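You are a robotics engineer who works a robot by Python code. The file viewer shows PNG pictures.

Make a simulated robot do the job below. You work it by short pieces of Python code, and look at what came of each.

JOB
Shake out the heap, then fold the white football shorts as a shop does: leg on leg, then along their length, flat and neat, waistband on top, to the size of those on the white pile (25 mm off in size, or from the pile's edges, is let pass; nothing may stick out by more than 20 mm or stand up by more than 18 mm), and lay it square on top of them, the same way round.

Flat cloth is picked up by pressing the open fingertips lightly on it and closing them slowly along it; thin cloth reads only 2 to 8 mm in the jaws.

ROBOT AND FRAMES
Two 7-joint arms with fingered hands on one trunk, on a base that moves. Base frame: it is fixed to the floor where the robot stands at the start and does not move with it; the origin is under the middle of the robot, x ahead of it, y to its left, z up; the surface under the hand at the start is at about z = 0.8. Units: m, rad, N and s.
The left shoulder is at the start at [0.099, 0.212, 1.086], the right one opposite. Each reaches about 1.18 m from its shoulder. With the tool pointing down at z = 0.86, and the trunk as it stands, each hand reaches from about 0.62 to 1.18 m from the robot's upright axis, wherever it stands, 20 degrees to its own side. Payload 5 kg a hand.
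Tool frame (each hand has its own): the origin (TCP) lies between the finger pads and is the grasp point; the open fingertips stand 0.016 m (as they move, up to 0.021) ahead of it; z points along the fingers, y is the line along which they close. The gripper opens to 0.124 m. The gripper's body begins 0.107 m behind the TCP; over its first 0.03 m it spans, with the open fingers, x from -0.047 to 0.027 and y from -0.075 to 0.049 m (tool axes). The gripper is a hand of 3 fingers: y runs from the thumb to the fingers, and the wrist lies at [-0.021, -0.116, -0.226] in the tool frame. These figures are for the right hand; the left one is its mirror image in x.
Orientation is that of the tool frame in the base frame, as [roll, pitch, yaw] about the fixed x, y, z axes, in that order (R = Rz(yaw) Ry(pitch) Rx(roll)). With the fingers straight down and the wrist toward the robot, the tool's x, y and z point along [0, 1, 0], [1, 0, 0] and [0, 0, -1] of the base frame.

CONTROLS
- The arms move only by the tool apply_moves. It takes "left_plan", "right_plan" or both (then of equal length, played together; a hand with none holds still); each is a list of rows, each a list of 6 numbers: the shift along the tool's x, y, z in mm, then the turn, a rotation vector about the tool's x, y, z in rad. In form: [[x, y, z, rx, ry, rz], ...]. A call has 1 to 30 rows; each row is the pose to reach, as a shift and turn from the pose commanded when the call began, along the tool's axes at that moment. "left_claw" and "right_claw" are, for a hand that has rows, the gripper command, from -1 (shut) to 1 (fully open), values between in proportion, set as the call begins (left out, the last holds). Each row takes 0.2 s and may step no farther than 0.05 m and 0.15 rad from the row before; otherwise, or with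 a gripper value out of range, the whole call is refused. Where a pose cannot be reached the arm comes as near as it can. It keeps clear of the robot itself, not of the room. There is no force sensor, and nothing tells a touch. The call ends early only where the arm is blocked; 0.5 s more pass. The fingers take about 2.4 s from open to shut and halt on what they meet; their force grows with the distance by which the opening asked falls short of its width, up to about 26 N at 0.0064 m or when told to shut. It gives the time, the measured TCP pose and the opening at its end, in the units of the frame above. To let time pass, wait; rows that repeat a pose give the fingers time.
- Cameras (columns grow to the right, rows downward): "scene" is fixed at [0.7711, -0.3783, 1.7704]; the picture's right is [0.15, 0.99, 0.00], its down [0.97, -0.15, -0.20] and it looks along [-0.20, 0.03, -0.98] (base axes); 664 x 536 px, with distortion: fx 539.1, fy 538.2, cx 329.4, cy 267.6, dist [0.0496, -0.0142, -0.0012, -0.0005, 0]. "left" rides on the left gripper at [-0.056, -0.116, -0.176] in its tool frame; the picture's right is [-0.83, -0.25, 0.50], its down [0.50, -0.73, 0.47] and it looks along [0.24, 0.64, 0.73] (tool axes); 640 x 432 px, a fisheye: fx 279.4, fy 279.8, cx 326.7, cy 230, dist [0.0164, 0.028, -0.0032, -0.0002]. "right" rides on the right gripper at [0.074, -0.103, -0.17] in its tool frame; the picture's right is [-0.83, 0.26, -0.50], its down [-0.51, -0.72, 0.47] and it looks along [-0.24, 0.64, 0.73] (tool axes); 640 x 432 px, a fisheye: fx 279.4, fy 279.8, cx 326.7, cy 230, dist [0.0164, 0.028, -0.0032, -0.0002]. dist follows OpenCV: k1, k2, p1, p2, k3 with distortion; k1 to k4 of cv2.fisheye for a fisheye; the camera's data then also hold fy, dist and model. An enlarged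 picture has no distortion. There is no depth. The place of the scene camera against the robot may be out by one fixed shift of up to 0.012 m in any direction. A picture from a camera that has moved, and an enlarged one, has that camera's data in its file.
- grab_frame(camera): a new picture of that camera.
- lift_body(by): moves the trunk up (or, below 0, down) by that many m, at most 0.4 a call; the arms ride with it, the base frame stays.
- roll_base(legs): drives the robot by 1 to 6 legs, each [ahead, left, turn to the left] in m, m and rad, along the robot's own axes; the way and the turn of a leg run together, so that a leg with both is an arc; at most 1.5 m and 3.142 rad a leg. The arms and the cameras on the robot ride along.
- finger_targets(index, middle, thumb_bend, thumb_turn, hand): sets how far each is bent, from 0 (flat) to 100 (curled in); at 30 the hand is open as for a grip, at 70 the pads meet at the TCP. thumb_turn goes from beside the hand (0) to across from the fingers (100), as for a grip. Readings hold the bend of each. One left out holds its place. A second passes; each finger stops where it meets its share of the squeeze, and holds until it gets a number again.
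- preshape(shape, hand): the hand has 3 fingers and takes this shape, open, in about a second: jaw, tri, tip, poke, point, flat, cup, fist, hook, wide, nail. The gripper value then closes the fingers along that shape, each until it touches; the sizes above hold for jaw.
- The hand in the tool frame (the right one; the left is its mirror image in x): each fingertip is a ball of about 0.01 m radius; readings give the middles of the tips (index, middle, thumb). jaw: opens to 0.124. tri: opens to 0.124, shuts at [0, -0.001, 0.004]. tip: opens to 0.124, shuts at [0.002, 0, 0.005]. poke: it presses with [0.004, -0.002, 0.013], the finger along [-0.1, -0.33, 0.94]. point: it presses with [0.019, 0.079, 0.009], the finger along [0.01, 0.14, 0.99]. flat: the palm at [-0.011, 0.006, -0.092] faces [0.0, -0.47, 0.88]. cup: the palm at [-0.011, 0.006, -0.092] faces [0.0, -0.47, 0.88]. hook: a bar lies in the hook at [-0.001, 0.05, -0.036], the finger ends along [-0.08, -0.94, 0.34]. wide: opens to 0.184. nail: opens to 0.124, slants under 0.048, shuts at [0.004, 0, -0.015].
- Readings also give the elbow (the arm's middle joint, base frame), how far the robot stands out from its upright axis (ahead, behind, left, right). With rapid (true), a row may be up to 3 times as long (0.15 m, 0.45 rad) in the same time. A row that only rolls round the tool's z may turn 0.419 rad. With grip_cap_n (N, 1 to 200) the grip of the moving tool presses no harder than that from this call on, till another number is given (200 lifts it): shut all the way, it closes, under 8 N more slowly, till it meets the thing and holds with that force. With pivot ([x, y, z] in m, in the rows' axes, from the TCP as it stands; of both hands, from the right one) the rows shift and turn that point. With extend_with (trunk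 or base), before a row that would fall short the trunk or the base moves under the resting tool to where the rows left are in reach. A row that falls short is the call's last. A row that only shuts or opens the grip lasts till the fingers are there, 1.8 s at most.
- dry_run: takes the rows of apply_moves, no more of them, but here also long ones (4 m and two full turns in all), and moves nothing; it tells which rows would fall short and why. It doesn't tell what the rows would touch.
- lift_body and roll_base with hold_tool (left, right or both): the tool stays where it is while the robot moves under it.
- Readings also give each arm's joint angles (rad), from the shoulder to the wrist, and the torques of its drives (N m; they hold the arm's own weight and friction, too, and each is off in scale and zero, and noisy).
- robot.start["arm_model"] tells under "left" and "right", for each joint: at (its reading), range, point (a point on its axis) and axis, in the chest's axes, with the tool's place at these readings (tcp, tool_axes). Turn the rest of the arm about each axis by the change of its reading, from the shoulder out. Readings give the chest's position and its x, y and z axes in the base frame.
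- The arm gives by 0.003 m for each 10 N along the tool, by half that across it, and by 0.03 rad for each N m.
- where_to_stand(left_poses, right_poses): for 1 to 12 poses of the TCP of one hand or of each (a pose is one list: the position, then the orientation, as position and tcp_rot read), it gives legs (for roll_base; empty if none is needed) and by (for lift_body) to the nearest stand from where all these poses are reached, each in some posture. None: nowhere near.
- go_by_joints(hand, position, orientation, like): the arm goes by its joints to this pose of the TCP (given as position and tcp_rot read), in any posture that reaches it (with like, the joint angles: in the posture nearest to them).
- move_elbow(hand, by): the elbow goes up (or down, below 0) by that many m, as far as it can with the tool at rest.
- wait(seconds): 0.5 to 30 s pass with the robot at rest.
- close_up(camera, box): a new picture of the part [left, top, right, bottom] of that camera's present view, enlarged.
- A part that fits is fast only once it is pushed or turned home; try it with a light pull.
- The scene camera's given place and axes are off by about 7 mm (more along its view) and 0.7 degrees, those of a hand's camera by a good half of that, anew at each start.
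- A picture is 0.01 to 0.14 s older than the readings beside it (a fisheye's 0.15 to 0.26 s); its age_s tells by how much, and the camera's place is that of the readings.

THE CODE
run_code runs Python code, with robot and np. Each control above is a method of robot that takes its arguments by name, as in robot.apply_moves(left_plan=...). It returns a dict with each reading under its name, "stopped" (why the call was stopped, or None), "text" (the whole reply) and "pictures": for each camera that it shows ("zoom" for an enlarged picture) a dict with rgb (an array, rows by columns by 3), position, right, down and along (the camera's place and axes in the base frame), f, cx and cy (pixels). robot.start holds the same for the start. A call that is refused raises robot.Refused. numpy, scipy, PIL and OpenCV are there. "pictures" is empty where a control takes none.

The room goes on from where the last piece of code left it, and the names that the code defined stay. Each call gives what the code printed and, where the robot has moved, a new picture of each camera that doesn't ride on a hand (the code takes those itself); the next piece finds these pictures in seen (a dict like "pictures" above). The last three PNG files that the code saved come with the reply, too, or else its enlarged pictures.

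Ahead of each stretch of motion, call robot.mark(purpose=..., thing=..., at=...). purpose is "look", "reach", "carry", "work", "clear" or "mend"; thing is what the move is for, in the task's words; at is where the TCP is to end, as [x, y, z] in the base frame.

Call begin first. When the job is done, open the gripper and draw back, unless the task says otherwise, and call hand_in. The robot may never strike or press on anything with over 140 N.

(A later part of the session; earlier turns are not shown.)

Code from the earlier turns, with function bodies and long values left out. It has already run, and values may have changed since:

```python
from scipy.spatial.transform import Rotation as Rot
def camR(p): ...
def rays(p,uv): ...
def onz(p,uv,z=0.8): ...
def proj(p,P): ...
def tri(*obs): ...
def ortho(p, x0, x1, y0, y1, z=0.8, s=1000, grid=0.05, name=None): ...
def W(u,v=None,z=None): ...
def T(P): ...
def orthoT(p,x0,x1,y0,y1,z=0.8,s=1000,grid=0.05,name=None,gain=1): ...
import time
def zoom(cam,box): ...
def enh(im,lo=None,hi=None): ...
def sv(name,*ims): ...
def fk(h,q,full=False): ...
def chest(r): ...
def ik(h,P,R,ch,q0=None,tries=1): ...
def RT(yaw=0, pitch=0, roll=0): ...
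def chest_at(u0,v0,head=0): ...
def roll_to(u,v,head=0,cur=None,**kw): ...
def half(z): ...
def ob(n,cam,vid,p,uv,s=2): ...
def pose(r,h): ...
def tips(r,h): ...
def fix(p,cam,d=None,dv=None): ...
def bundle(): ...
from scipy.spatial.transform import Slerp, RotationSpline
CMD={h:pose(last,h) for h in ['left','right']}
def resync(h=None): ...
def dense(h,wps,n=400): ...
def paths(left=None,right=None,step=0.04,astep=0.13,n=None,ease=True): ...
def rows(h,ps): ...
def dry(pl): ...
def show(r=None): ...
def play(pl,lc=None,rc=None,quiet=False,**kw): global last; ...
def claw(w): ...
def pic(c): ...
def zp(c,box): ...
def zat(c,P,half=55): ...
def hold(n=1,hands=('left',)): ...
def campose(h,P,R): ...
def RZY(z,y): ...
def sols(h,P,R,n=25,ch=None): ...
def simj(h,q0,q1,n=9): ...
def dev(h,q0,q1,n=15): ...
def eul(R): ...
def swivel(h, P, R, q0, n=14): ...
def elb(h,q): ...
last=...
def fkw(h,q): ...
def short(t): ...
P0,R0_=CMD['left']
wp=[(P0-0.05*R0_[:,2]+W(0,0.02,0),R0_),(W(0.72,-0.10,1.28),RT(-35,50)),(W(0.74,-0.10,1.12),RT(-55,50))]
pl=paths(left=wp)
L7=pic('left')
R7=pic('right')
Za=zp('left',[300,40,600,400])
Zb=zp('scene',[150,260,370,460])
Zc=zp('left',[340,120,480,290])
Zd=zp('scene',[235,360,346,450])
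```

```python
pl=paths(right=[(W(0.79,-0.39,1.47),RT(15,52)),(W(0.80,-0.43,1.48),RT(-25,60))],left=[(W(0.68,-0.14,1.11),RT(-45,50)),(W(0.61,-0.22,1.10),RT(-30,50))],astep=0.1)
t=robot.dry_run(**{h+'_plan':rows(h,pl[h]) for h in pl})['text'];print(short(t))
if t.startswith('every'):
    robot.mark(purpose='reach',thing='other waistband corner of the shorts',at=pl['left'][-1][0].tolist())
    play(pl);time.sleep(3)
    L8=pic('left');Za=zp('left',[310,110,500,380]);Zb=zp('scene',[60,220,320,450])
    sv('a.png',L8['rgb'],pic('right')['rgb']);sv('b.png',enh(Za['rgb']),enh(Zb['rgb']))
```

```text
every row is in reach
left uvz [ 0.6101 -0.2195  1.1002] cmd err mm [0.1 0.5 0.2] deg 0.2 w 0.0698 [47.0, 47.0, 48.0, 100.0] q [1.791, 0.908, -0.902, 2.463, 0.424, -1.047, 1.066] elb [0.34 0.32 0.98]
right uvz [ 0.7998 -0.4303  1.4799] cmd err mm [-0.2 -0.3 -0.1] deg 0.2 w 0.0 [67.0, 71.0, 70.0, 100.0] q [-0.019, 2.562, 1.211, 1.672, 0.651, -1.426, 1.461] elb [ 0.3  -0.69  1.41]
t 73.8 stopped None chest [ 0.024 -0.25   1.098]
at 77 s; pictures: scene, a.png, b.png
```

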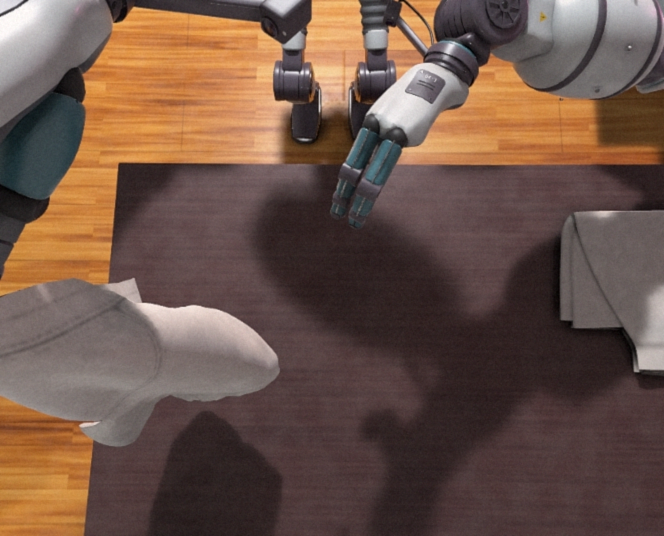

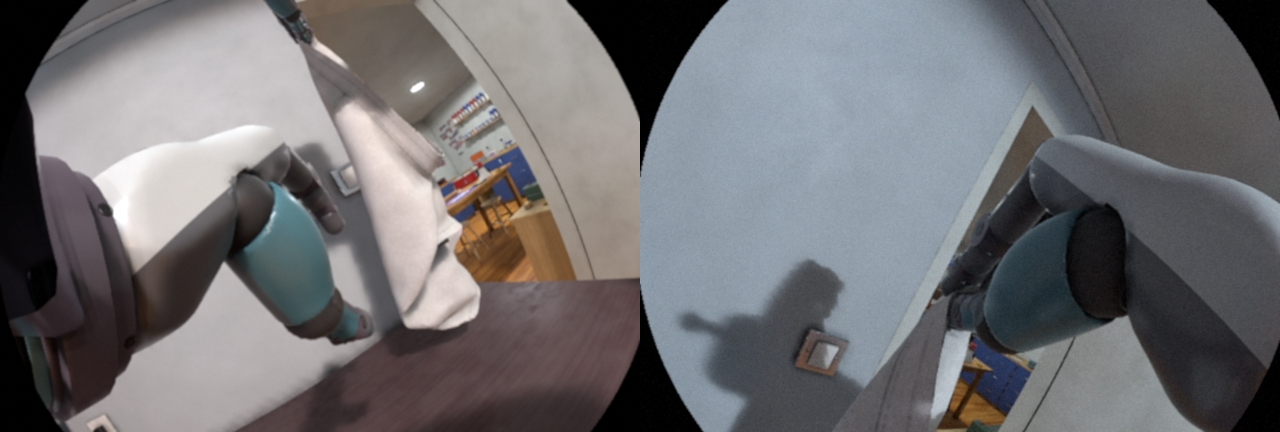

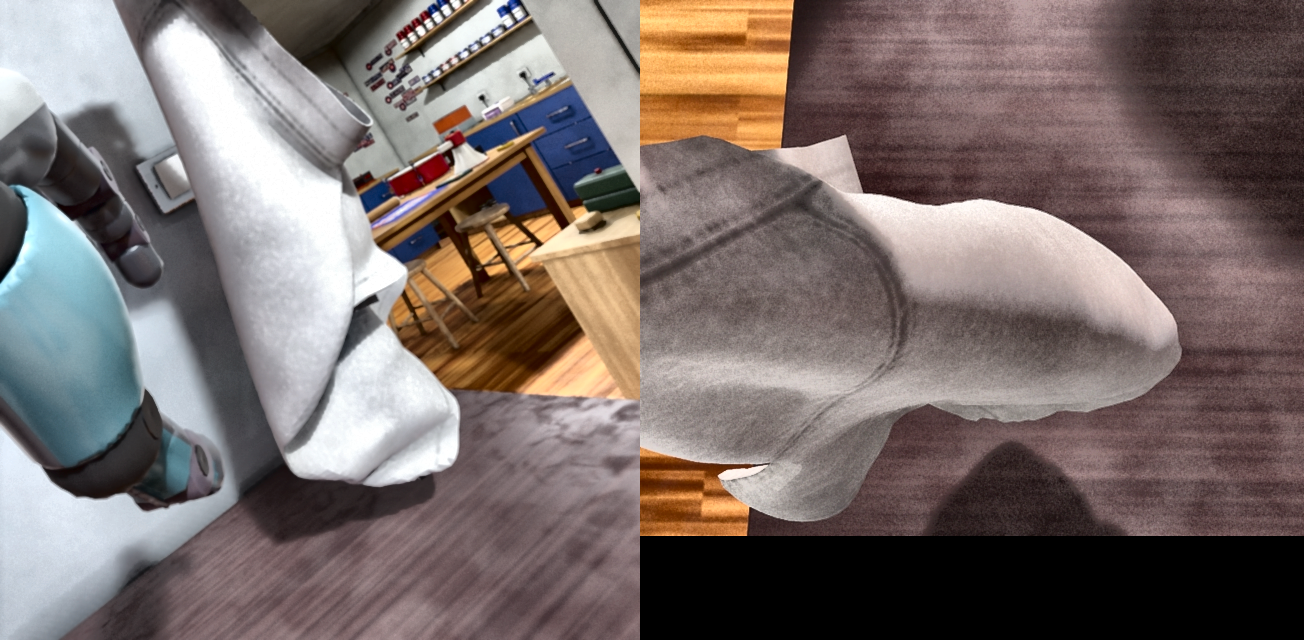

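```python
Za=zp('left',[385,105,465,185]);Zb=zp('scene',[60,245,171,335])
sv('a.png',enh(Za['rgb']),enh(Zb['rgb']))
```

```text
at 77 s; pictures: a.png
```

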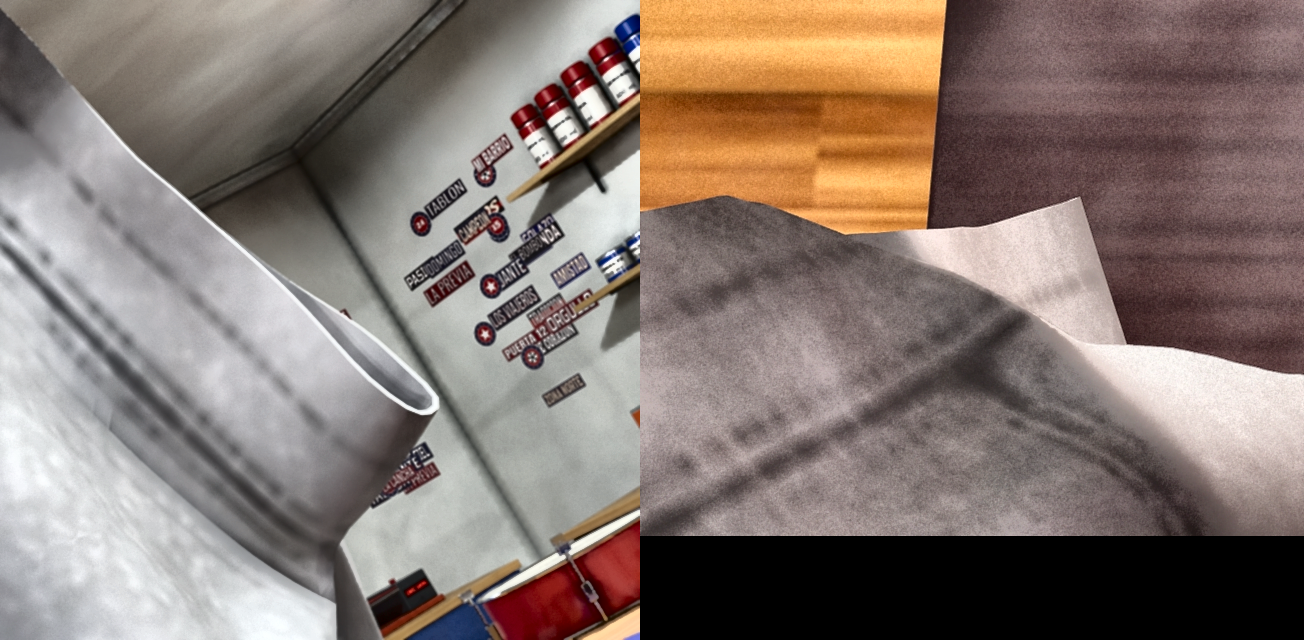

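```python
X,e=tri((Za,(430,412)),(Zb,(440,197)));print('corner',np.round(T(X),4),np.round(e,4));CA=X
def along_epi(pa,uva,pb,poly):
    best=None;poly=np.array(poly,float)
    for i in range(len(poly)-1):
        for s in np.linspace(0,1,30):
            uv=poly[i]*(1-s)+poly[i+1]*s;X,e=tri((pa,uva),(pb,uv))
            if best is None or e[0]<best[0]: best=(e[0],X,uv)
    return np.round(T(best[1]),4),round(best[0],4),best[2].round()
edge=[(0,0),(130,150),(280,280),(350,360),(420,412)]
for uv in [(390,211),(340,227),(270,232),(205,234),(88,196)]: print(uv,along_epi(Zb,uv,Za,edge))
print('seam',along_epi(Zb,(468,278),Za,[(430,415),(385,470),(335,545)]),along_epi(Zb,(485,340),Za,[(430,415),(385,470),(335,545)]))
X,e=tri((Za,(370,465)),(Zb,(455,282)));print('dash end',np.round(T(X),4),np.round(e,4))
print(np.round(T(Za['position']),3))
```

```text
corner [ 0.7177 -0.4759  1.1411] [0.0023 0.0023]
(390, 211) (array([ 0.7258, -0.4748,  1.1632]), 0.0, array([345., 354.]))
(340, 227) (array([ 0.7317, -0.4768,  1.1803]), 0.0, array([297., 299.]))
(270, 232) (array([ 0.7413, -0.4667,  1.2329]), 0.0, array([126., 145.]))
(205, 234) (array([ 0.7459, -0.4653,  1.2595]), 0.0, array([54., 62.]))
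(88, 196) (array([ 0.7478, -0.4687,  1.2826]), 0.0048, array([0., 0.]))
seam (array([ 0.734 , -0.47  ,  1.1341]), 0.0002, array([373., 488.])) (array([ 0.7451, -0.4678,  1.1294]), 0.0001, array([347., 527.]))
dash end [ 0.7346 -0.4717  1.1386] [0.001 0.001]
[ 0.399 -0.165  1.128]
at 77 s; pictures: none, as the robot has not moved
```

```python
PgA=W(0.745,-0.472,1.158)
for yawd in [0,-15,-28]:
    c,s=np.cos(np.radians(yawd)),np.sin(np.radians(yawd))
    RA=RZY((0.95*c,0.95*s,-0.31),(-s,c,0))
    pl=paths(left=[(PgA-0.085*RA[:,2],RA)])
    lat=[(PgA,RA),(W(0.76,-0.25,1.25),RT(-20,45,0)),(W(0.76,-0.08,1.38),RT(-20,40)),(W(0.92,-0.08,1.25),RT(-10,30)),(W(0.58,-0.08,0.83),RT(-30,30))]
    print(yawd,len(pl['left']),robot.dry_run(left_plan=rows('left',pl['left']+lat[:2]))['text'][:300])
    q=np.array(last['left_joint angles'])
    for P,R in pl['left']+lat[:1]: e,q=ik('left',P,R,chest(last),q0=q)
    print(round(e,4),np.round(q,2),elb('left',q))
```

```text
0 18 left hand would fall short: row 16, 17, 18, 19 (row 16: joint 2, 6 at its end (1 is at the shoulder); short by 0.012 m and 0.087 rad; another posture of the arm reaches the last pose; with extend_with the robot looks for a place from which the rows are in reach)
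left fingertips at the last pose, as 
0.0265 [ 1.7  -0.37 -0.84  1.53 -0.89 -1.98  2.21] [ 0.43 -0.24  0.9 ]
-15 17 every row is in reach
left fingertips at the last pose, as now bent (base frame): [[0.736, -0.393, 1.278], [0.749, -0.372, 1.279], [0.684, -0.354, 1.216]]
0.0 [ 1.68 -0.36 -0.79  1.63 -0.75 -1.94  2.11] [ 0.43 -0.23  0.89]
-28 15 every row is in reach
left fingertips at the last pose, as now bent (base frame): [[0.736, -0.393, 1.278], [0.749, -0.372, 1.279], [0.684, -0.354, 1.216]]
0.0 [ 1.64 -0.29 -0.76  1.77 -0.57 -1.81  2.03] [ 0.44 -0.2   0.87]
at 77 s; pictures: scene
```

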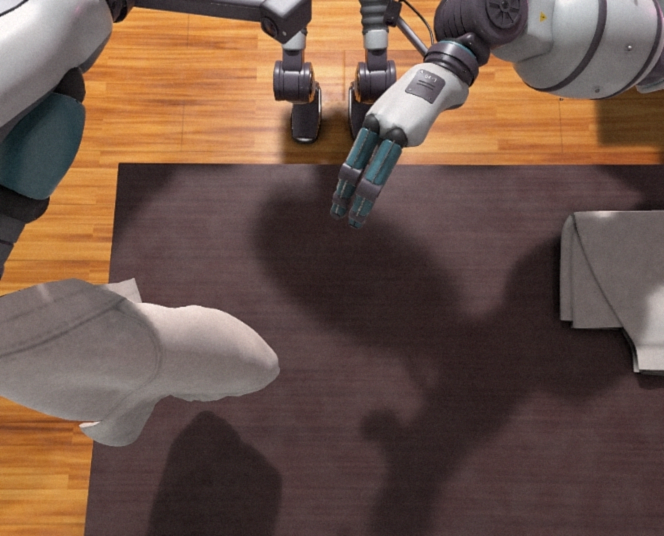

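```python
def RAf(yawd,dn,roll):
    c,s=np.cos(np.radians(yawd)),np.sin(np.radians(yawd));cd,sd=np.cos(np.radians(dn)),np.sin(np.radians(dn))
    z=np.array([cd*c,cd*s,-sd]);y0=np.array([-s,c,0]);up=np.cross(z,y0)
    return RZY(z,np.cos(np.radians(roll))*y0+np.sin(np.radians(roll))*up)
for o in [(-28,18,0),(-28,18,25),(-25,35,20),(-25,35,35),(-20,20,35),(-30,30,25),(-35,30,25)]:
    RA=RAf(*o);pl=paths(left=[(PgA-0.085*RA[:,2],RA)])
    q=np.array(last['left_joint angles']);zs=[]
    for P,R in pl['left']+[(PgA,RA)]: e,q=ik('left',P,R,chest(last),q0=q);zs.append(elb('left',q)[2])
    print(o,np.round(T(RA[:,1]),2),round(e,4),np.round(q,2),elb('left',q),min(zs),'hi',max(elb('left',qq)[2] for qq in swivel('left',PgA,RA,q,8)+[q]),short(robot.dry_run(left_plan=rows('left',pl['left']+[(PgA,RA)]))['text']))
```

```text
(-28, 18, 0) [0.47 0.88 0.  ] 0.0 [ 1.64 -0.29 -0.76  1.77 -0.56 -1.81  2.03] [ 0.44 -0.2   0.87] 0.86 hi 1.18 every row is in reach
(-28, 18, 25) [0.54 0.74 0.4 ] 0.0 [ 1.75 -0.06 -0.97  1.84 -0.45 -1.68  1.93] [ 0.48 -0.09  0.9 ] 0.89 hi 1.3 every row is in reach
(-25, 35, 20) [0.57 0.77 0.28] 0.0 [ 1.66 -0.34 -0.69  1.73 -0.59 -1.83  1.53] [ 0.43 -0.22  0.88] 0.88 hi 1.2 every row is in reach
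(-25, 35, 35) [0.64 0.6  0.47] 0.0 [ 1.84 -0.08 -0.92  1.8  -0.26 -1.81  1.63] [ 0.49 -0.11  0.94] 0.94 hi 1.34 every row is in reach
(-20, 20, 35) [0.46 0.7  0.54] 0.0 [ 1.8  -0.06 -1.04  1.81 -0.51 -1.74  1.83] [ 0.48 -0.1   0.92] 0.91 hi 1.32 every row is in reach
(-30, 30, 25) [0.64 0.68 0.37] 0.0 [ 1.87 -0.03 -0.97  1.82 -0.18 -1.81  1.86] [ 0.5  -0.08  0.95] 0.95 hi 1.36 every row is in reach
(-35, 30, 25) [0.69 0.62 0.37] 0.0 [ 1.86  0.   -0.96  1.85 -0.11 -1.73  1.85] [ 0.5  -0.06  0.95] 0.95 hi 1.36 every row is in reach
at 77 s; pictures: scene
```

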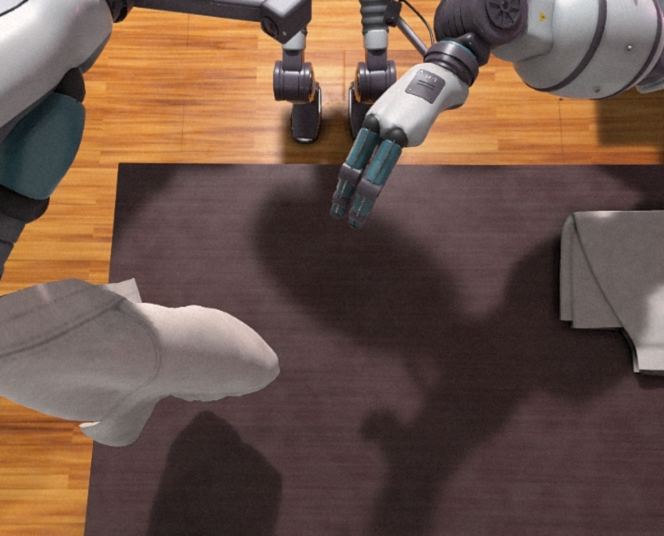

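```python
RA=RAf(-22,25,18);PpreA=PgA-0.08*RA[:,2]
pl=paths(left=[(PpreA,RA)]);print(short(robot.dry_run(left_plan=rows('left',pl['left']+[(PgA,RA)]))['text']))
N=len(pl['left']);k=int(N*0.55)
robot.mark(purpose='reach',thing='other waistband corner of the shorts',at=PpreA.tolist())
play({'left':pl['left'][:k]},lc=claw(0.055))
if last['left_elbow'][2]>0.97:
    play({'left':pl['left'][k:]})
    Za=zat('left',CA+[0,0,0.02],70);Zb=zp('scene',[40,215,210,352])
    sv('a.png',enh(Za['rgb']),enh(Zb['rgb']))
```

```text
every row is in reach
left uvz [ 0.647  -0.3436  1.1501] cmd err mm [ 0.  -0.8 -0. ] deg 0.4 w 0.0549 [52.0, 52.0, 52.0, 100.0] q [1.799, 0.3, -0.955, 2.295, -0.096, -1.747, 1.538] elb [0.48 0.08 0.92]
right uvz [ 0.8    -0.4302  1.4802] cmd err mm [-0.  -0.2  0.2] deg 0.2 w 0.0 [67.0, 71.0, 70.0, 100.0] q [-0.019, 2.562, 1.21, 1.672, 0.651, -1.426, 1.461] elb [ 0.3  -0.69  1.41]
t 79.9 stopped None chest [ 0.024 -0.249  1.098]
at 80 s; pictures: scene
```

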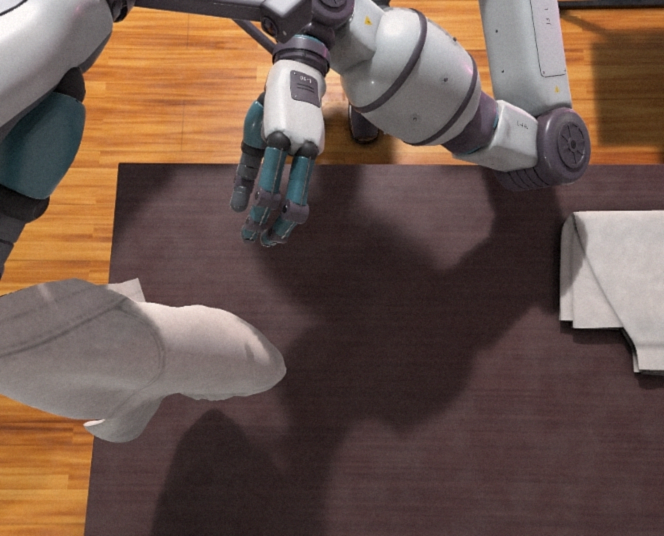

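```python
last=robot.move_elbow(hand='left',by=0.09);show()
pl=paths(left=[(PpreA,RA)]);t=robot.dry_run(left_plan=rows('left',pl['left']+[(PgA,RA)]))['text'];print(t[:300])
if t.startswith('every'):
    play(pl)
    Za=zat('left',CA+[0,0,0.02],70);Zb=zp('scene',[40,215,210,352])
    sv('a.png',enh(Za['rgb']),enh(Zb['rgb']))
```

```text
left uvz [ 0.6475 -0.3436  1.1502] cmd err mm [ 0.4 -0.8  0.1] deg 0.3 w 0.0549 [52.0, 52.0, 52.0, 100.0] q [1.981, 0.4, -1.126, 2.293, 0.014, -1.758, 1.752] elb [0.49 0.12 1.  ]
right uvz [ 0.8004 -0.4303  1.4799] cmd err mm [ 0.4 -0.3 -0.1] deg 0.2 w 0.0 [67.0, 71.0, 70.0, 100.0] q [-0.019, 2.562, 1.21, 1.672, 0.651, -1.426, 1.461] elb [ 0.3  -0.69  1.41]
t 85.3 stopped None chest [ 0.025 -0.25   1.098]
every row is in reach
left fingertips at the last pose, as now bent (base frame): [[0.687, -0.564, 1.173], [0.683, -0.553, 1.153], [0.638, -0.616, 1.146]]
left uvz [ 0.6785 -0.4451  1.1911] cmd err mm [ 0.7 -0.3 -0.7] deg 0.2 w 0.0549 [52.0, 52.0, 52.0, 100.0] q [1.747, -0.209, -0.857, 1.915, -0.548, -2.009, 1.749] elb [ 0.47 -0.16  0.91]
right uvz [ 0.8001 -0.4303  1.48  ] cmd err mm [ 0.1 -0.3  0. ] deg 0.2 w 0.0 [67.0, 71.0, 70.0, 100.0] q [-0.019, 2.562, 1.21, 1.674, 0.649, -1.426, 1.463] elb [ 0.3  -0.69  1.41]
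t 87.3 stopped None chest [ 0.024 -0.25   1.099]
at 88 s; pictures: scene, a.png
```

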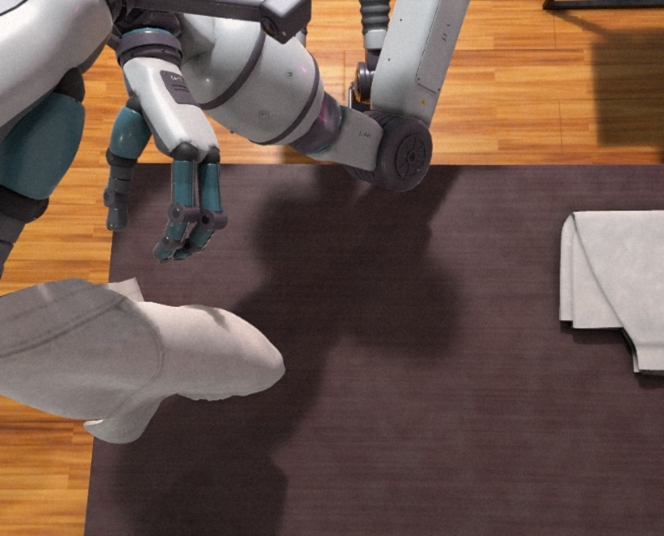

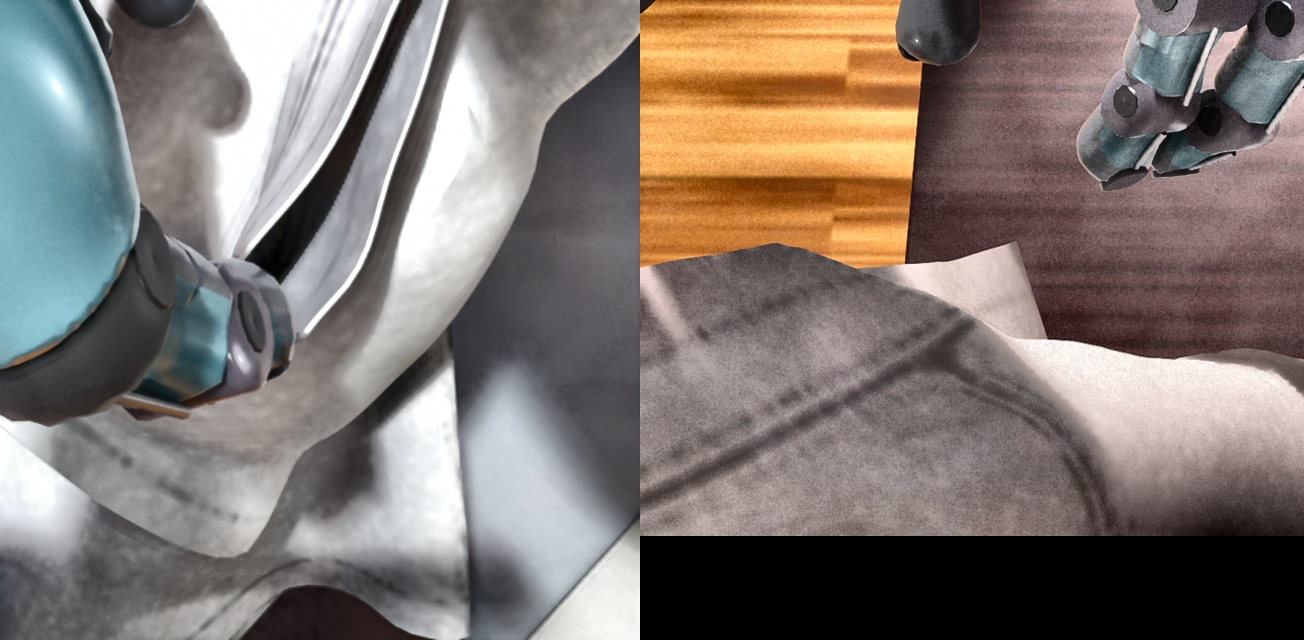

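```python
print('corner',np.round(T(onz(Zb,[(376,241)],1.141)),4))
def onplane(p,uv,P0,n):
    d=rays(p,[uv])[0];o=np.array(p['position']);return o+d*((P0-o)@n)/(d@n)
n=W(0.96,0,-0.27)
for uv in [(247,255),(335,145),(390,20),(305,335),(360,270),(385,190),(420,100)]:
    X=onplane(Za,uv,CA,n);print(uv,np.round(T(X),3),'tool',np.round((X-PgA)@RA*1000))
print(last['left_fingertips'],np.round(T(RA.T),2))
print(proj(Za,CA),proj(Zb,tips(last,'left')))
```

```text
corner [[ 0.7176 -0.471   1.141 ]]
(247, 255) [ 0.722 -0.463  1.156] tool [ 11.  -4. -22.]
(335, 145) [ 0.731 -0.465  1.189] tool [-20.   8. -27.]
(390, 20) [ 0.74  -0.458  1.22 ] tool [-46.  26. -35.]
(305, 335) [ 0.72  -0.485  1.151] tool [  7. -24. -13.]
(360, 270) [ 0.726 -0.486  1.17 ] tool [-12. -17. -16.]
(385, 190) [ 0.731 -0.48   1.188] tool [-26.  -5. -22.]
(420, 100) [ 0.737 -0.475  1.209] tool [-43.   8. -28.]
[[-0.0081, 0.0369, 0.0053], [0.0166, 0.0371, 0.0049], [-0.0009, -0.0387, 0.0026]] [[-0.26  0.44 -0.86]
 [ 0.48  0.83  0.28]
 [ 0.84 -0.34 -0.42]]
[[251.22713819 343.54545575]] [[487.41281457 141.59536722]
 [553.35400904 135.22077505]
 [313.6400867   19.34371841]]
at 88 s; pictures: none, as the robot has not moved
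```

```python
PA=PgA+RA@np.array([-0.001,-0.011,0.003])
pl=paths(left=[(PA-0.04*RA[:,2],RA),(PA,RA)],step=0.02);dry(pl)
robot.mark(purpose='reach',thing='other waistband corner of the shorts',at=PA.tolist())
play(pl)
Za=zat('left',PA,70)
play(hold(1),lc=-1)
Zc=zat('left',PA,70);Zb=zp('scene',[40,215,210,352])
sv('a.png',enh(Za['rgb']),enh(Zc['rgb']));sv('b.png',enh(Zb['rgb']));print(last['left_fingertips'])
```

```text
5 rows: every row is in reach
left fingertips at the last pose, as now bent (base frame): [[0.683, -0.574, 1.17], [0.679, -0.563, 1.149], [0.634, -0.626, 1.143]]
left uvz [ 0.7431 -0.4831  1.1546] cmd err mm [ 0.6 -0.5  0.1] deg 0.1 w 0.0549 [52.0, 52.0, 52.0, 100.0] q [1.913, -0.099, -1.054, 1.73, -0.281, -1.95, 2.093] elb [ 0.5  -0.11  0.97]
right uvz [ 0.8003 -0.4302  1.4802] cmd err mm [ 0.3 -0.2  0.2] deg 0.2 w 0.0 [67.0, 71.0, 70.0, 100.0] q [-0.019, 2.562, 1.21, 1.672, 0.649, -1.426, 1.463] elb [ 0.3  -0.69  1.41]
t 90.3 stopped None chest [ 0.025 -0.249  1.098]
left uvz [ 0.7425 -0.4822  1.1552] cmd err mm [-0.1  0.4  0.7] deg 0.1 w 0.0 [70.0, 71.0, 70.0, 100.0] q [1.911, -0.099, -1.052, 1.731, -0.279, -1.95, 2.089] elb [ 0.5  -0.11  0.97]
right uvz [ 0.8001 -0.4302  1.4801] cmd err mm [ 0.1 -0.2  0.1] deg 0.1 w 0.0 [67.0, 71.0, 70.0, 100.0] q [-0.019, 2.562, 1.21, 1.672, 0.649, -1.426, 1.463] elb [ 0.3  -0.69  1.41]
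t 93.2 stopped None chest [ 0.024 -0.249  1.098]
[[-0.0081, 0.0043, 0.0046], [0.0161, 0.0017, 0.0058], [0.0002, -0.0104, 0.0053]]
at 94 s; pictures: scene, a.png, b.png
```

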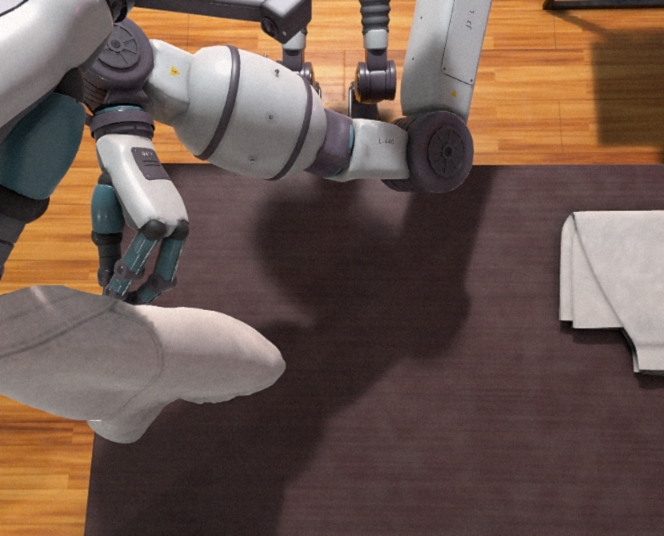

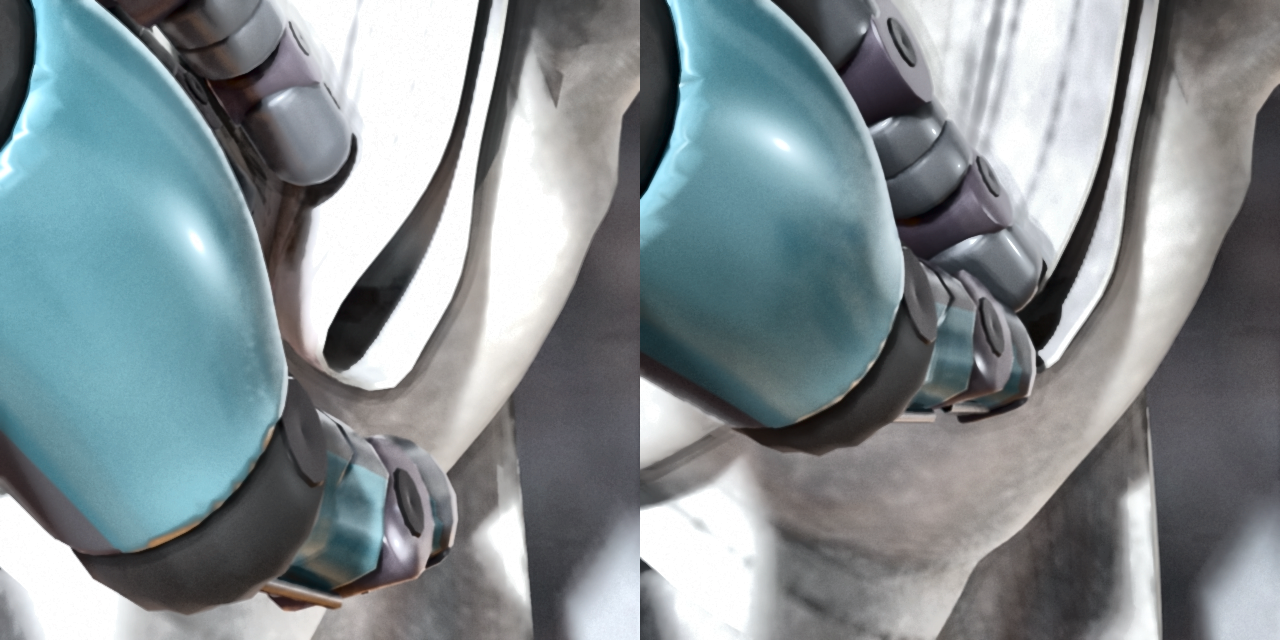

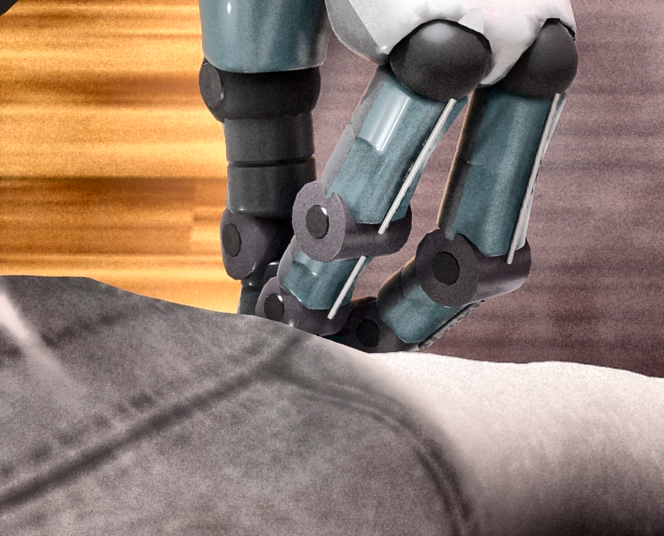

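```python
def mid(Ra,Rb,s): return Slerp([0,1],Rot.from_matrix([Ra,Rb]))(s).as_matrix()
RLh=RT(-10,40);RRh=RT(10,40)
wl=[(W(0.68,-0.38,1.19),mid(RA,RLh,0.35)),(W(0.71,-0.22,1.27),mid(RA,RLh,0.75)),(W(0.80,-0.10,1.37),RLh)]
wr=[(W(0.80,-0.43,1.46),mid(CMD['right'][1],RRh,0.35)),(W(0.80,-0.42,1.41),mid(CMD['right'][1],RRh,0.75)),(W(0.80,-0.41,1.37),RRh)]
pl=paths(left=wl,right=wr,step=0.035);dry(pl)
print([round(float(np.linalg.norm(a[0]-b[0])),3) for a,b in zip(pl['left'],pl['right'])])
robot.mark(purpose='work',thing='white football shorts (spread by the waistband)',at=wl[-1][0].tolist())
k=7
play({h:pl[h][:k] for h in pl});rest={h:pl[h][k:] for h in pl}
sv('a.png',pic('left')['rgb'],enh(zat('left',CMD['left'][0],70)['rgb']))
```

```text
19 rows: every row is in reach
left fingertips at the last pose, as now bent (base frame): [[0.775, -0.238, 1.368], [0.781, -0.214, 1.367], [0.771, -0.225, 1.363]]
right fingertips at the last pose, as now bent (base frame): [[0.733, -0.523, 1.37], [0.73, -0.548, 1.37], [0.719, -0.533, 1.359]]
[0.331, 0.326, 0.32, 0.314, 0.307, 0.299, 0.29, 0.28, 0.27, 0.264, 0.26, 0.26, 0.263, 0.268, 0.275, 0.283, 0.292, 0.302, 0.31]
left uvz [ 0.6784 -0.3532  1.2012] cmd err mm [ 0.1 -0.3  0.1] deg 0.3 w 0.0 [70.0, 71.0, 70.0, 100.0] q [2.053, 0.246, -1.014, 2.114, 0.098, -1.943, 1.679] elb [0.51 0.05 1.04]
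right uvz [ 0.7998 -0.43    1.4531] cmd err mm [-0.2 -0.6  0.1] deg 0.1 w 0.0 [68.0, 71.0, 70.0, 100.0] q [-0.037, 2.442, 1.267, 1.703, 0.824, -1.175, 1.299] elb [ 0.29 -0.74  1.38]
t 99.1 stopped None chest [ 0.024 -0.25   1.098]
at 100 s; pictures: scene, a.png
```

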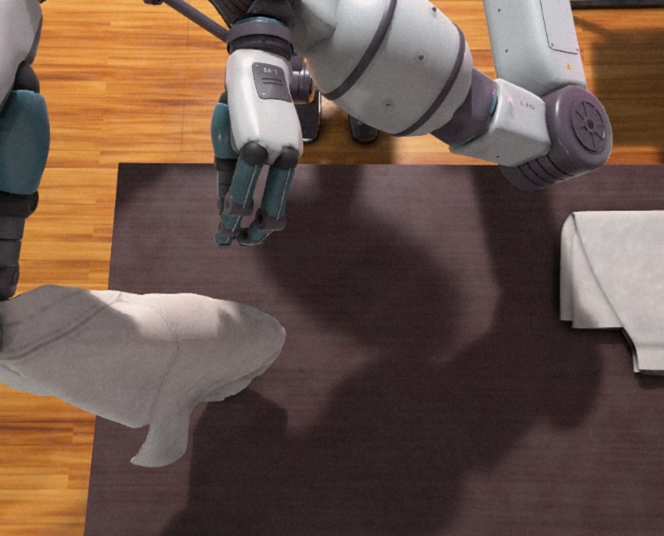

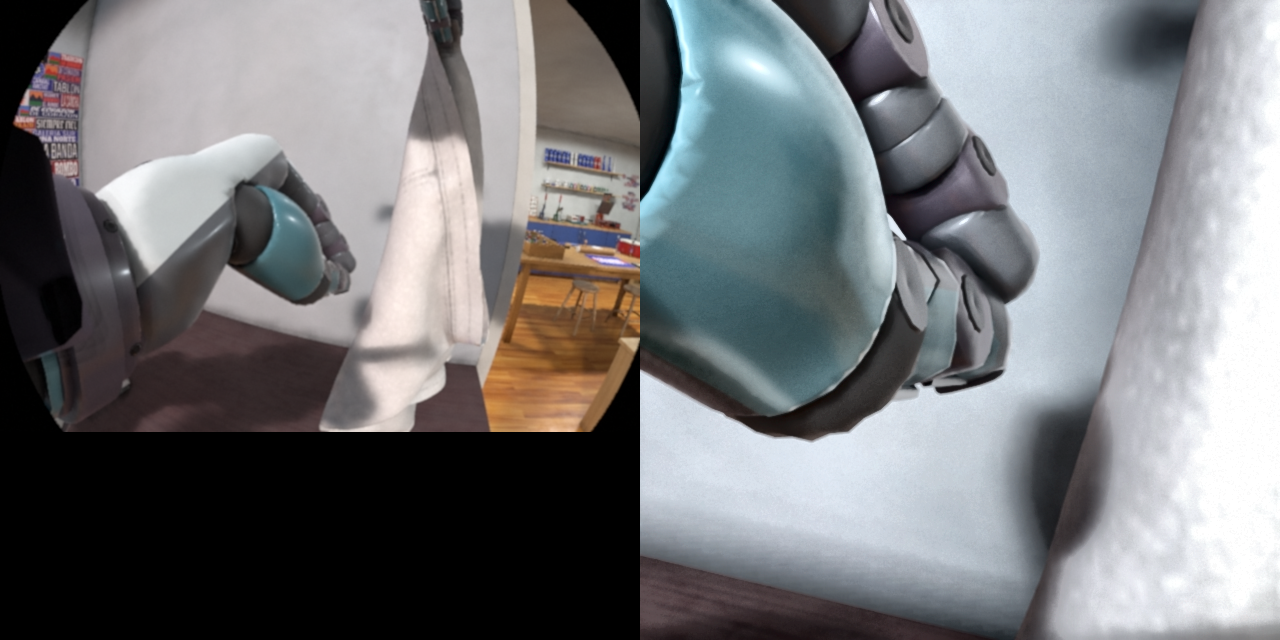

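```python
def rollz(R,a): return R@Rot.from_euler('z',a,degrees=True).as_matrix()
for P in [(0.78,-0.43,1.46),(0.72,-0.43,1.46),(0.72,-0.35,1.46),(0.78,-0.35,1.46)]:
    s=''
    for o in [(-65,20,0),(-50,20,15),(-40,20,25),(-30,20,40),(-20,15,50),(-30,30,40),(-10,20,60),(0,10,70)]:
        R=rollz(RT(o[0],o[1]),o[2])
        t=robot.dry_run(right_plan=rows('right',paths(right=[(W(P),R)])['right']))['text']
        s+=' %s:%s'%(o,'OK' if t.startswith('every') else t[t.find('(row'):][:32])
    print(P,s)
for o in [(-25,60,0),(-30,20,40),(-20,15,50),(-10,20,60)]: print(o,np.round(T(rollz(RT(o[0],o[1]),o[2]).T),2).tolist())
```

```text
(0.78, -0.43, 1.46)  (-65, 20, 0):(row 5: joint 2 at its end (1 is (-50, 20, 15):(row 4: joint 2 at its end (1 is (-40, 20, 25):(row 4: joint 2 at its end (1 is (-30, 20, 40):(row 5: joint 2 at its end (1 is (-20, 15, 50):(row 5: joint 2 at its end (1 is (-30, 30, 40):(row 5: joint 2 at its end (1 is (-10, 20, 60):(row 5: joint 2 at its end (1 is (0, 10, 70):(row 5: joint 2 at its end (1 is
(0.72, -0.43, 1.46)  (-65, 20, 0):(row 5: joint 2 at its end (1 is (-50, 20, 15):(row 5: joint 2 at its end (1 is (-40, 20, 25):(row 5: joint 2 at its end (1 is (-30, 20, 40):(row 5: joint 2 at its end (1 is (-20, 15, 50):(row 5: joint 2 at its end (1 is (-30, 30, 40):(row 5: joint 2 at its end (1 is (-10, 20, 60):(row 5: joint 2 at its end (1 is (0, 10, 70):(row 5: joint 2 at its end (1 is
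(0.72, -0.35, 1.46)  (-65, 20, 0):(row 4: joint 2 at its end (1 is (-50, 20, 15):(row 4: joint 2 at its end (1 is (-40, 20, 25):(row 4: joint 2 at its end (1 is (-30, 20, 40):(row 4: joint 2 at its end (1 is (-20, 15, 50):(row 4: joint 2 at its end (1 is (-30, 30, 40):(row 4: joint 2 at its end (1 is (-10, 20, 60):(row 4: joint 2 at its end (1 is (0, 10, 70):(row 4: joint 2 at its end (1 is
(0.78, -0.35, 1.46)  (-65, 20, 0):(row 4: joint 2 at its end (1 is (-50, 20, 15):(row 4: joint 2 at its end (1 is (-40, 20, 25):(row 4: joint 2 at its end (1 is (-30, 20, 40):(row 4: joint 2 at its end (1 is (-20, 15, 50):(row 4: joint 2 at its end (1 is (-30, 30, 40):(row 4: joint 2 at its end (1 is (-10, 20, 60):(row 4: joint 2 at its end (1 is (0, 10, 70):(row 4: joint 2 at its end (1 is
(-25, 60, 0) [[0.42, 0.91, 0.0], [0.45, -0.21, 0.87], [0.78, -0.37, -0.5]]
(-30, 20, 40) [[0.91, 0.36, 0.22], [0.3, -0.92, 0.26], [0.3, -0.17, -0.94]]
(-20, 15, 50) [[0.92, 0.35, 0.2], [0.32, -0.93, 0.17], [0.24, -0.09, -0.97]]
(-10, 20, 60) [[0.89, 0.35, 0.3], [0.31, -0.93, 0.17], [0.34, -0.06, -0.94]]
at 107 s; pictures: scene
```

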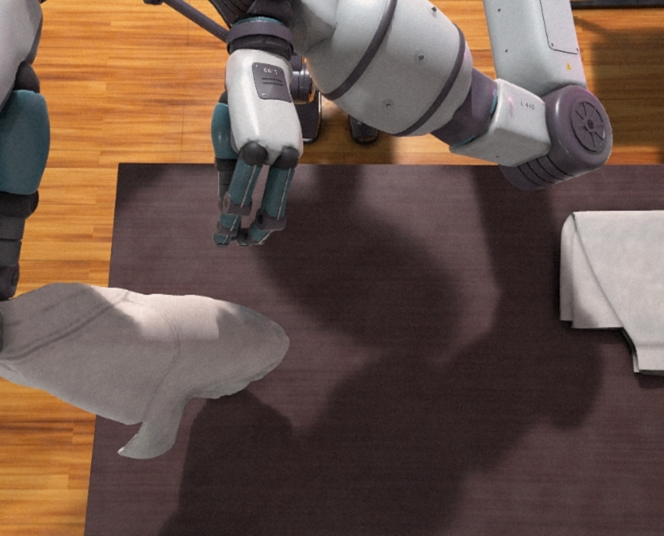

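```python
def okr(h,wps):
    t=robot.dry_run(**{h+'_plan':rows(h,wps)})['text'];return 'OK' if t.startswith('every') else t[t.find('(row')+5:][:16]
for P in [(0.80,-0.43,1.46),(0.80,-0.33,1.46),(0.72,-0.43,1.46),(0.72,-0.33,1.46),(0.85,-0.40,1.44)]:
    s=''
    for o in [(-25,80,0),(-40,80,0),(-55,80,0),(-25,60,30),(-25,45,45),(-10,45,55),(-20,70,45)]:
        s+=' %s:%s'%(o,okr('right',[(W(P),rollz(RT(o[0],o[1]),o[2]))]))
    print(P,s)
Za=zp('left',[380,220,560,420]);sv('a.png',enh(Za['rgb']),enh(zp('left',[380,0,560,220])['rgb']))
```

```text
(0.8, -0.43, 1.46)  (-25, 80, 0):OK (-40, 80, 0):1: joint 2 at it (-55, 80, 0):1: joint 2 at it (-25, 60, 30):1: joint 2 at it (-25, 45, 45):1: joint 2 at it (-10, 45, 55):1: joint 2 at it (-20, 70, 45):1: joint 2 at it
(0.8, -0.33, 1.46)  (-25, 80, 0):1: joint 2 at it (-40, 80, 0):1: joint 2 at it (-55, 80, 0):1: joint 2 at it (-25, 60, 30):1: joint 2 at it (-25, 45, 45):1: joint 2 at it (-10, 45, 55):1: joint 2 at it (-20, 70, 45):1: joint 2 at it
(0.72, -0.43, 1.46)  (-25, 80, 0):OK (-40, 80, 0):OK (-55, 80, 0):1: joint 2 at it (-25, 60, 30):OK (-25, 45, 45):1: joint 2 at it (-10, 45, 55):1: joint 2 at it (-20, 70, 45):OK
(0.72, -0.33, 1.46)  (-25, 80, 0):1: joint 2 at it (-40, 80, 0):1: joint 2 at it (-55, 80, 0):1: joint 2 at it (-25, 60, 30):1: joint 2 at it (-25, 45, 45):1: joint 2 at it (-10, 45, 55):1: joint 2 at it (-20, 70, 45):1: joint 2 at it
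(0.85, -0.4, 1.44)  (-25, 80, 0):OK (-40, 80, 0):1: joint 2 at it (-55, 80, 0):1: joint 2 at it (-25, 60, 30):1: joint 2 at it (-25, 45, 45):1: joint 2 at it (-10, 45, 55):1: joint 2 at it (-20, 70, 45):1: joint 2 at it
at 114 s; pictures: scene, a.png
```

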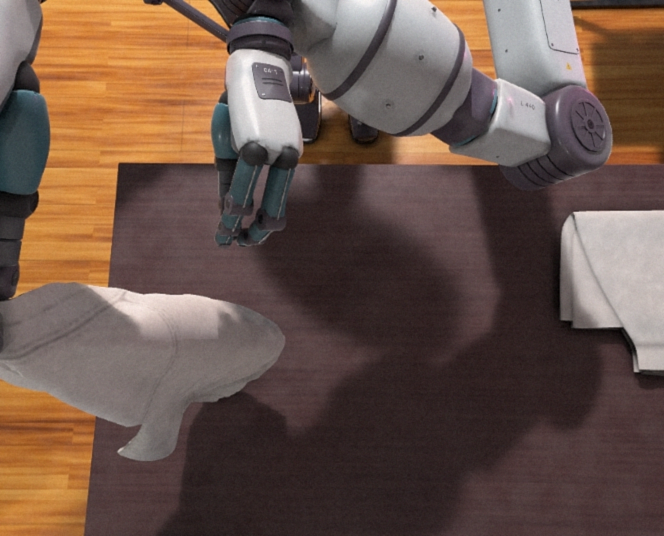

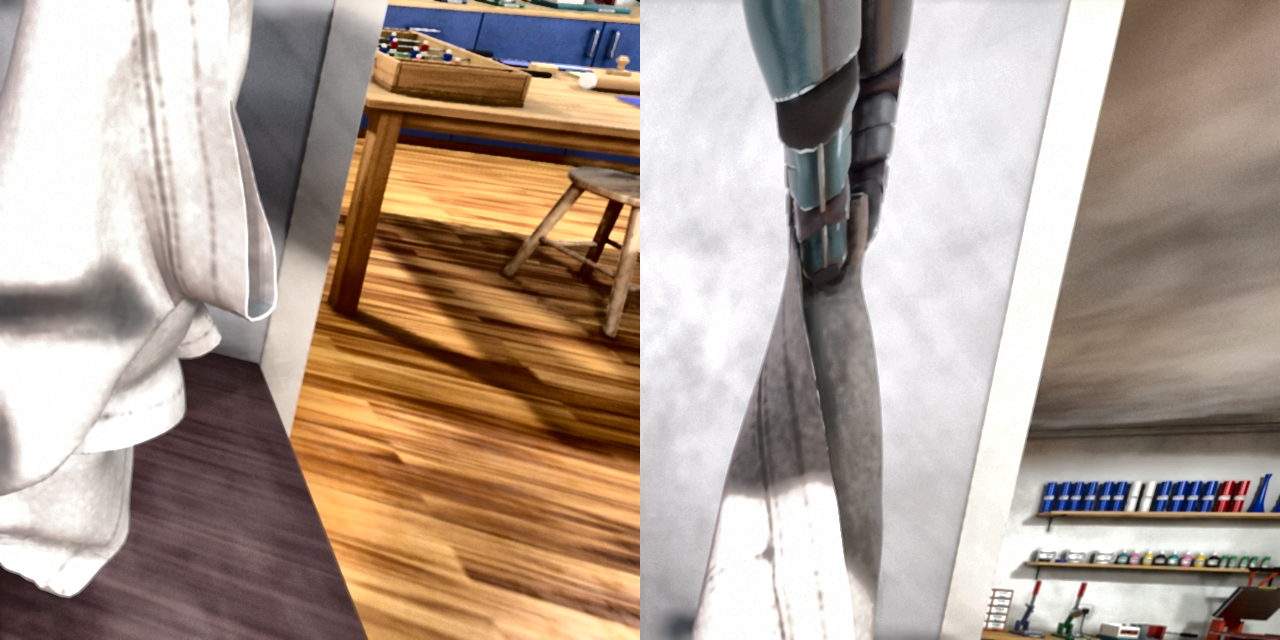

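```python
wr=[(W(0.84,-0.50,1.35),RT(-22,55)),(W(0.89,-0.60,1.22),RT(-22,50)),(W(0.93,-0.68,1.10),RT(-20,45))]
wl=[(W(0.66,-0.32,1.17),mid(CMD['left'][1],RT(-45,10),0.33)),(W(0.66,-0.29,1.11),mid(CMD['left'][1],RT(-45,10),0.67)),(W(0.67,-0.28,1.05),RT(-45,10))]
pl=paths(left=wl,right=wr,step=0.035);dry(pl)
print(okr('right',pl['right']+[(W(0.93,-0.70,1.0),RT(-20,45)),(W(0.82,-0.5,1.2),RT(0,40)),(W(0.8,-0.42,1.37),RT(10,40))]))
```

```text
17 rows: every row is in reach
left fingertips at the last pose, as now bent (base frame): [[0.613, -0.395, 1.046], [0.633, -0.379, 1.046], [0.616, -0.38, 1.047]]
right fingertips at the last pose, as now bent (base frame): [[0.822, -0.816, 1.101], [0.807, -0.837, 1.101], [0.805, -0.819, 1.089]]
OK
at 116 s; pictures: scene
```

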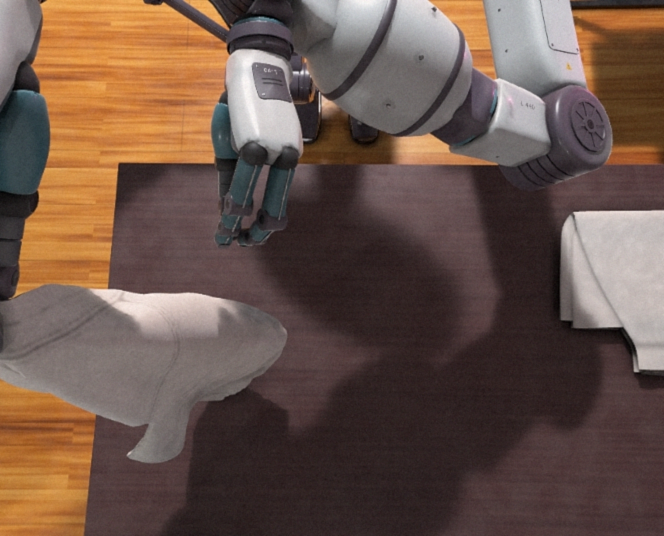

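```python
wr=[(W(0.85,-0.48,1.36),RT(-20,55)),(W(0.91,-0.55,1.25),RT(-18,50)),(W(0.96,-0.62,1.13),RT(-10,45))]
pl=paths(left=wl,right=wr,step=0.035)
print(okr('right',pl['right']))
robot.mark(purpose='mend',thing='white football shorts (lay the missed waistband corner on the table)',at=wr[-1][0].tolist())
play(pl,lc=claw(0.08))
sv('a.png',pic('left')['rgb'],enh(zp('scene',[40,220,330,500])['rgb']))
```

```text
OK
left uvz [ 0.6703 -0.28    1.0496] cmd err mm [ 0.3  0.  -0.4] deg 0.2 w 0.0781 [44.0, 45.0, 45.0, 100.0] q [1.976, 0.565, -0.909, 1.953, 1.199, -1.407, 0.454] elb [0.45 0.2  1.01]
right uvz [ 0.9602 -0.62    1.1301] cmd err mm [ 0.2 -0.   0.1] deg 0.2 w 0.0 [67.0, 71.0, 70.0, 100.0] q [-0.424, 2.246, 1.072, 1.569, 0.433, -0.757, 1.539] elb [ 0.33 -0.81  1.23]
t 122.3 stopped None chest [ 0.024 -0.249  1.098]
at 122 s; pictures: scene, a.png
```

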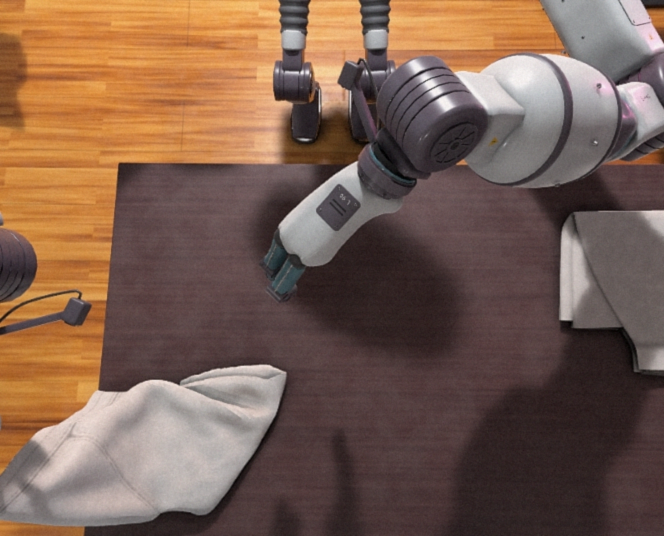

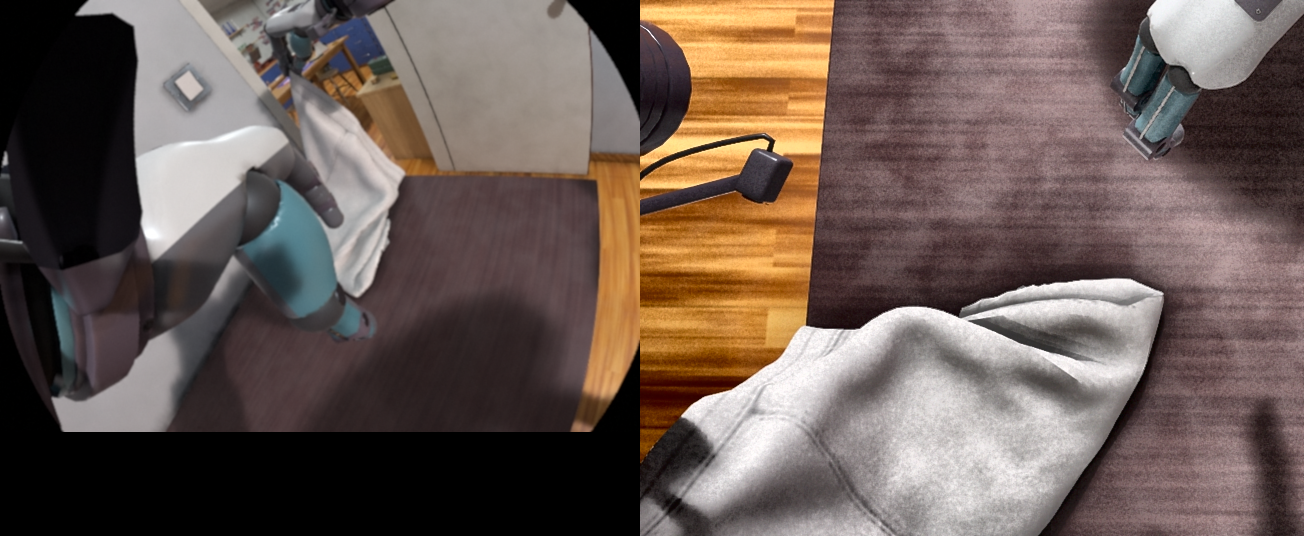

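```python
show()
Za=zp('left',[350,130,440,220]);Zb=zp('scene',[40,355,151,445]);Zc=zp('left',[280,60,440,300])
sv('a.png',enh(Za['rgb']),enh(Zb['rgb']));sv('b.png',enh(Zc['rgb']),pic('right')['rgb'])
```

```text
left uvz [ 0.6703 -0.28    1.0496] cmd err mm [ 0.3  0.  -0.4] deg 0.2 w 0.0781 [44.0, 45.0, 45.0, 100.0] q [1.976, 0.565, -0.909, 1.953, 1.199, -1.407, 0.454] elb [0.45 0.2  1.01]
right uvz [ 0.9602 -0.62    1.1301] cmd err mm [ 0.2 -0.   0.1] deg 0.2 w 0.0 [67.0, 71.0, 70.0, 100.0] q [-0.424, 2.246, 1.072, 1.569, 0.433, -0.757, 1.539] elb [ 0.33 -0.81  1.23]
t 122.3 stopped None chest [ 0.024 -0.249  1.098]
at 122 s; pictures: a.png, b.png
```

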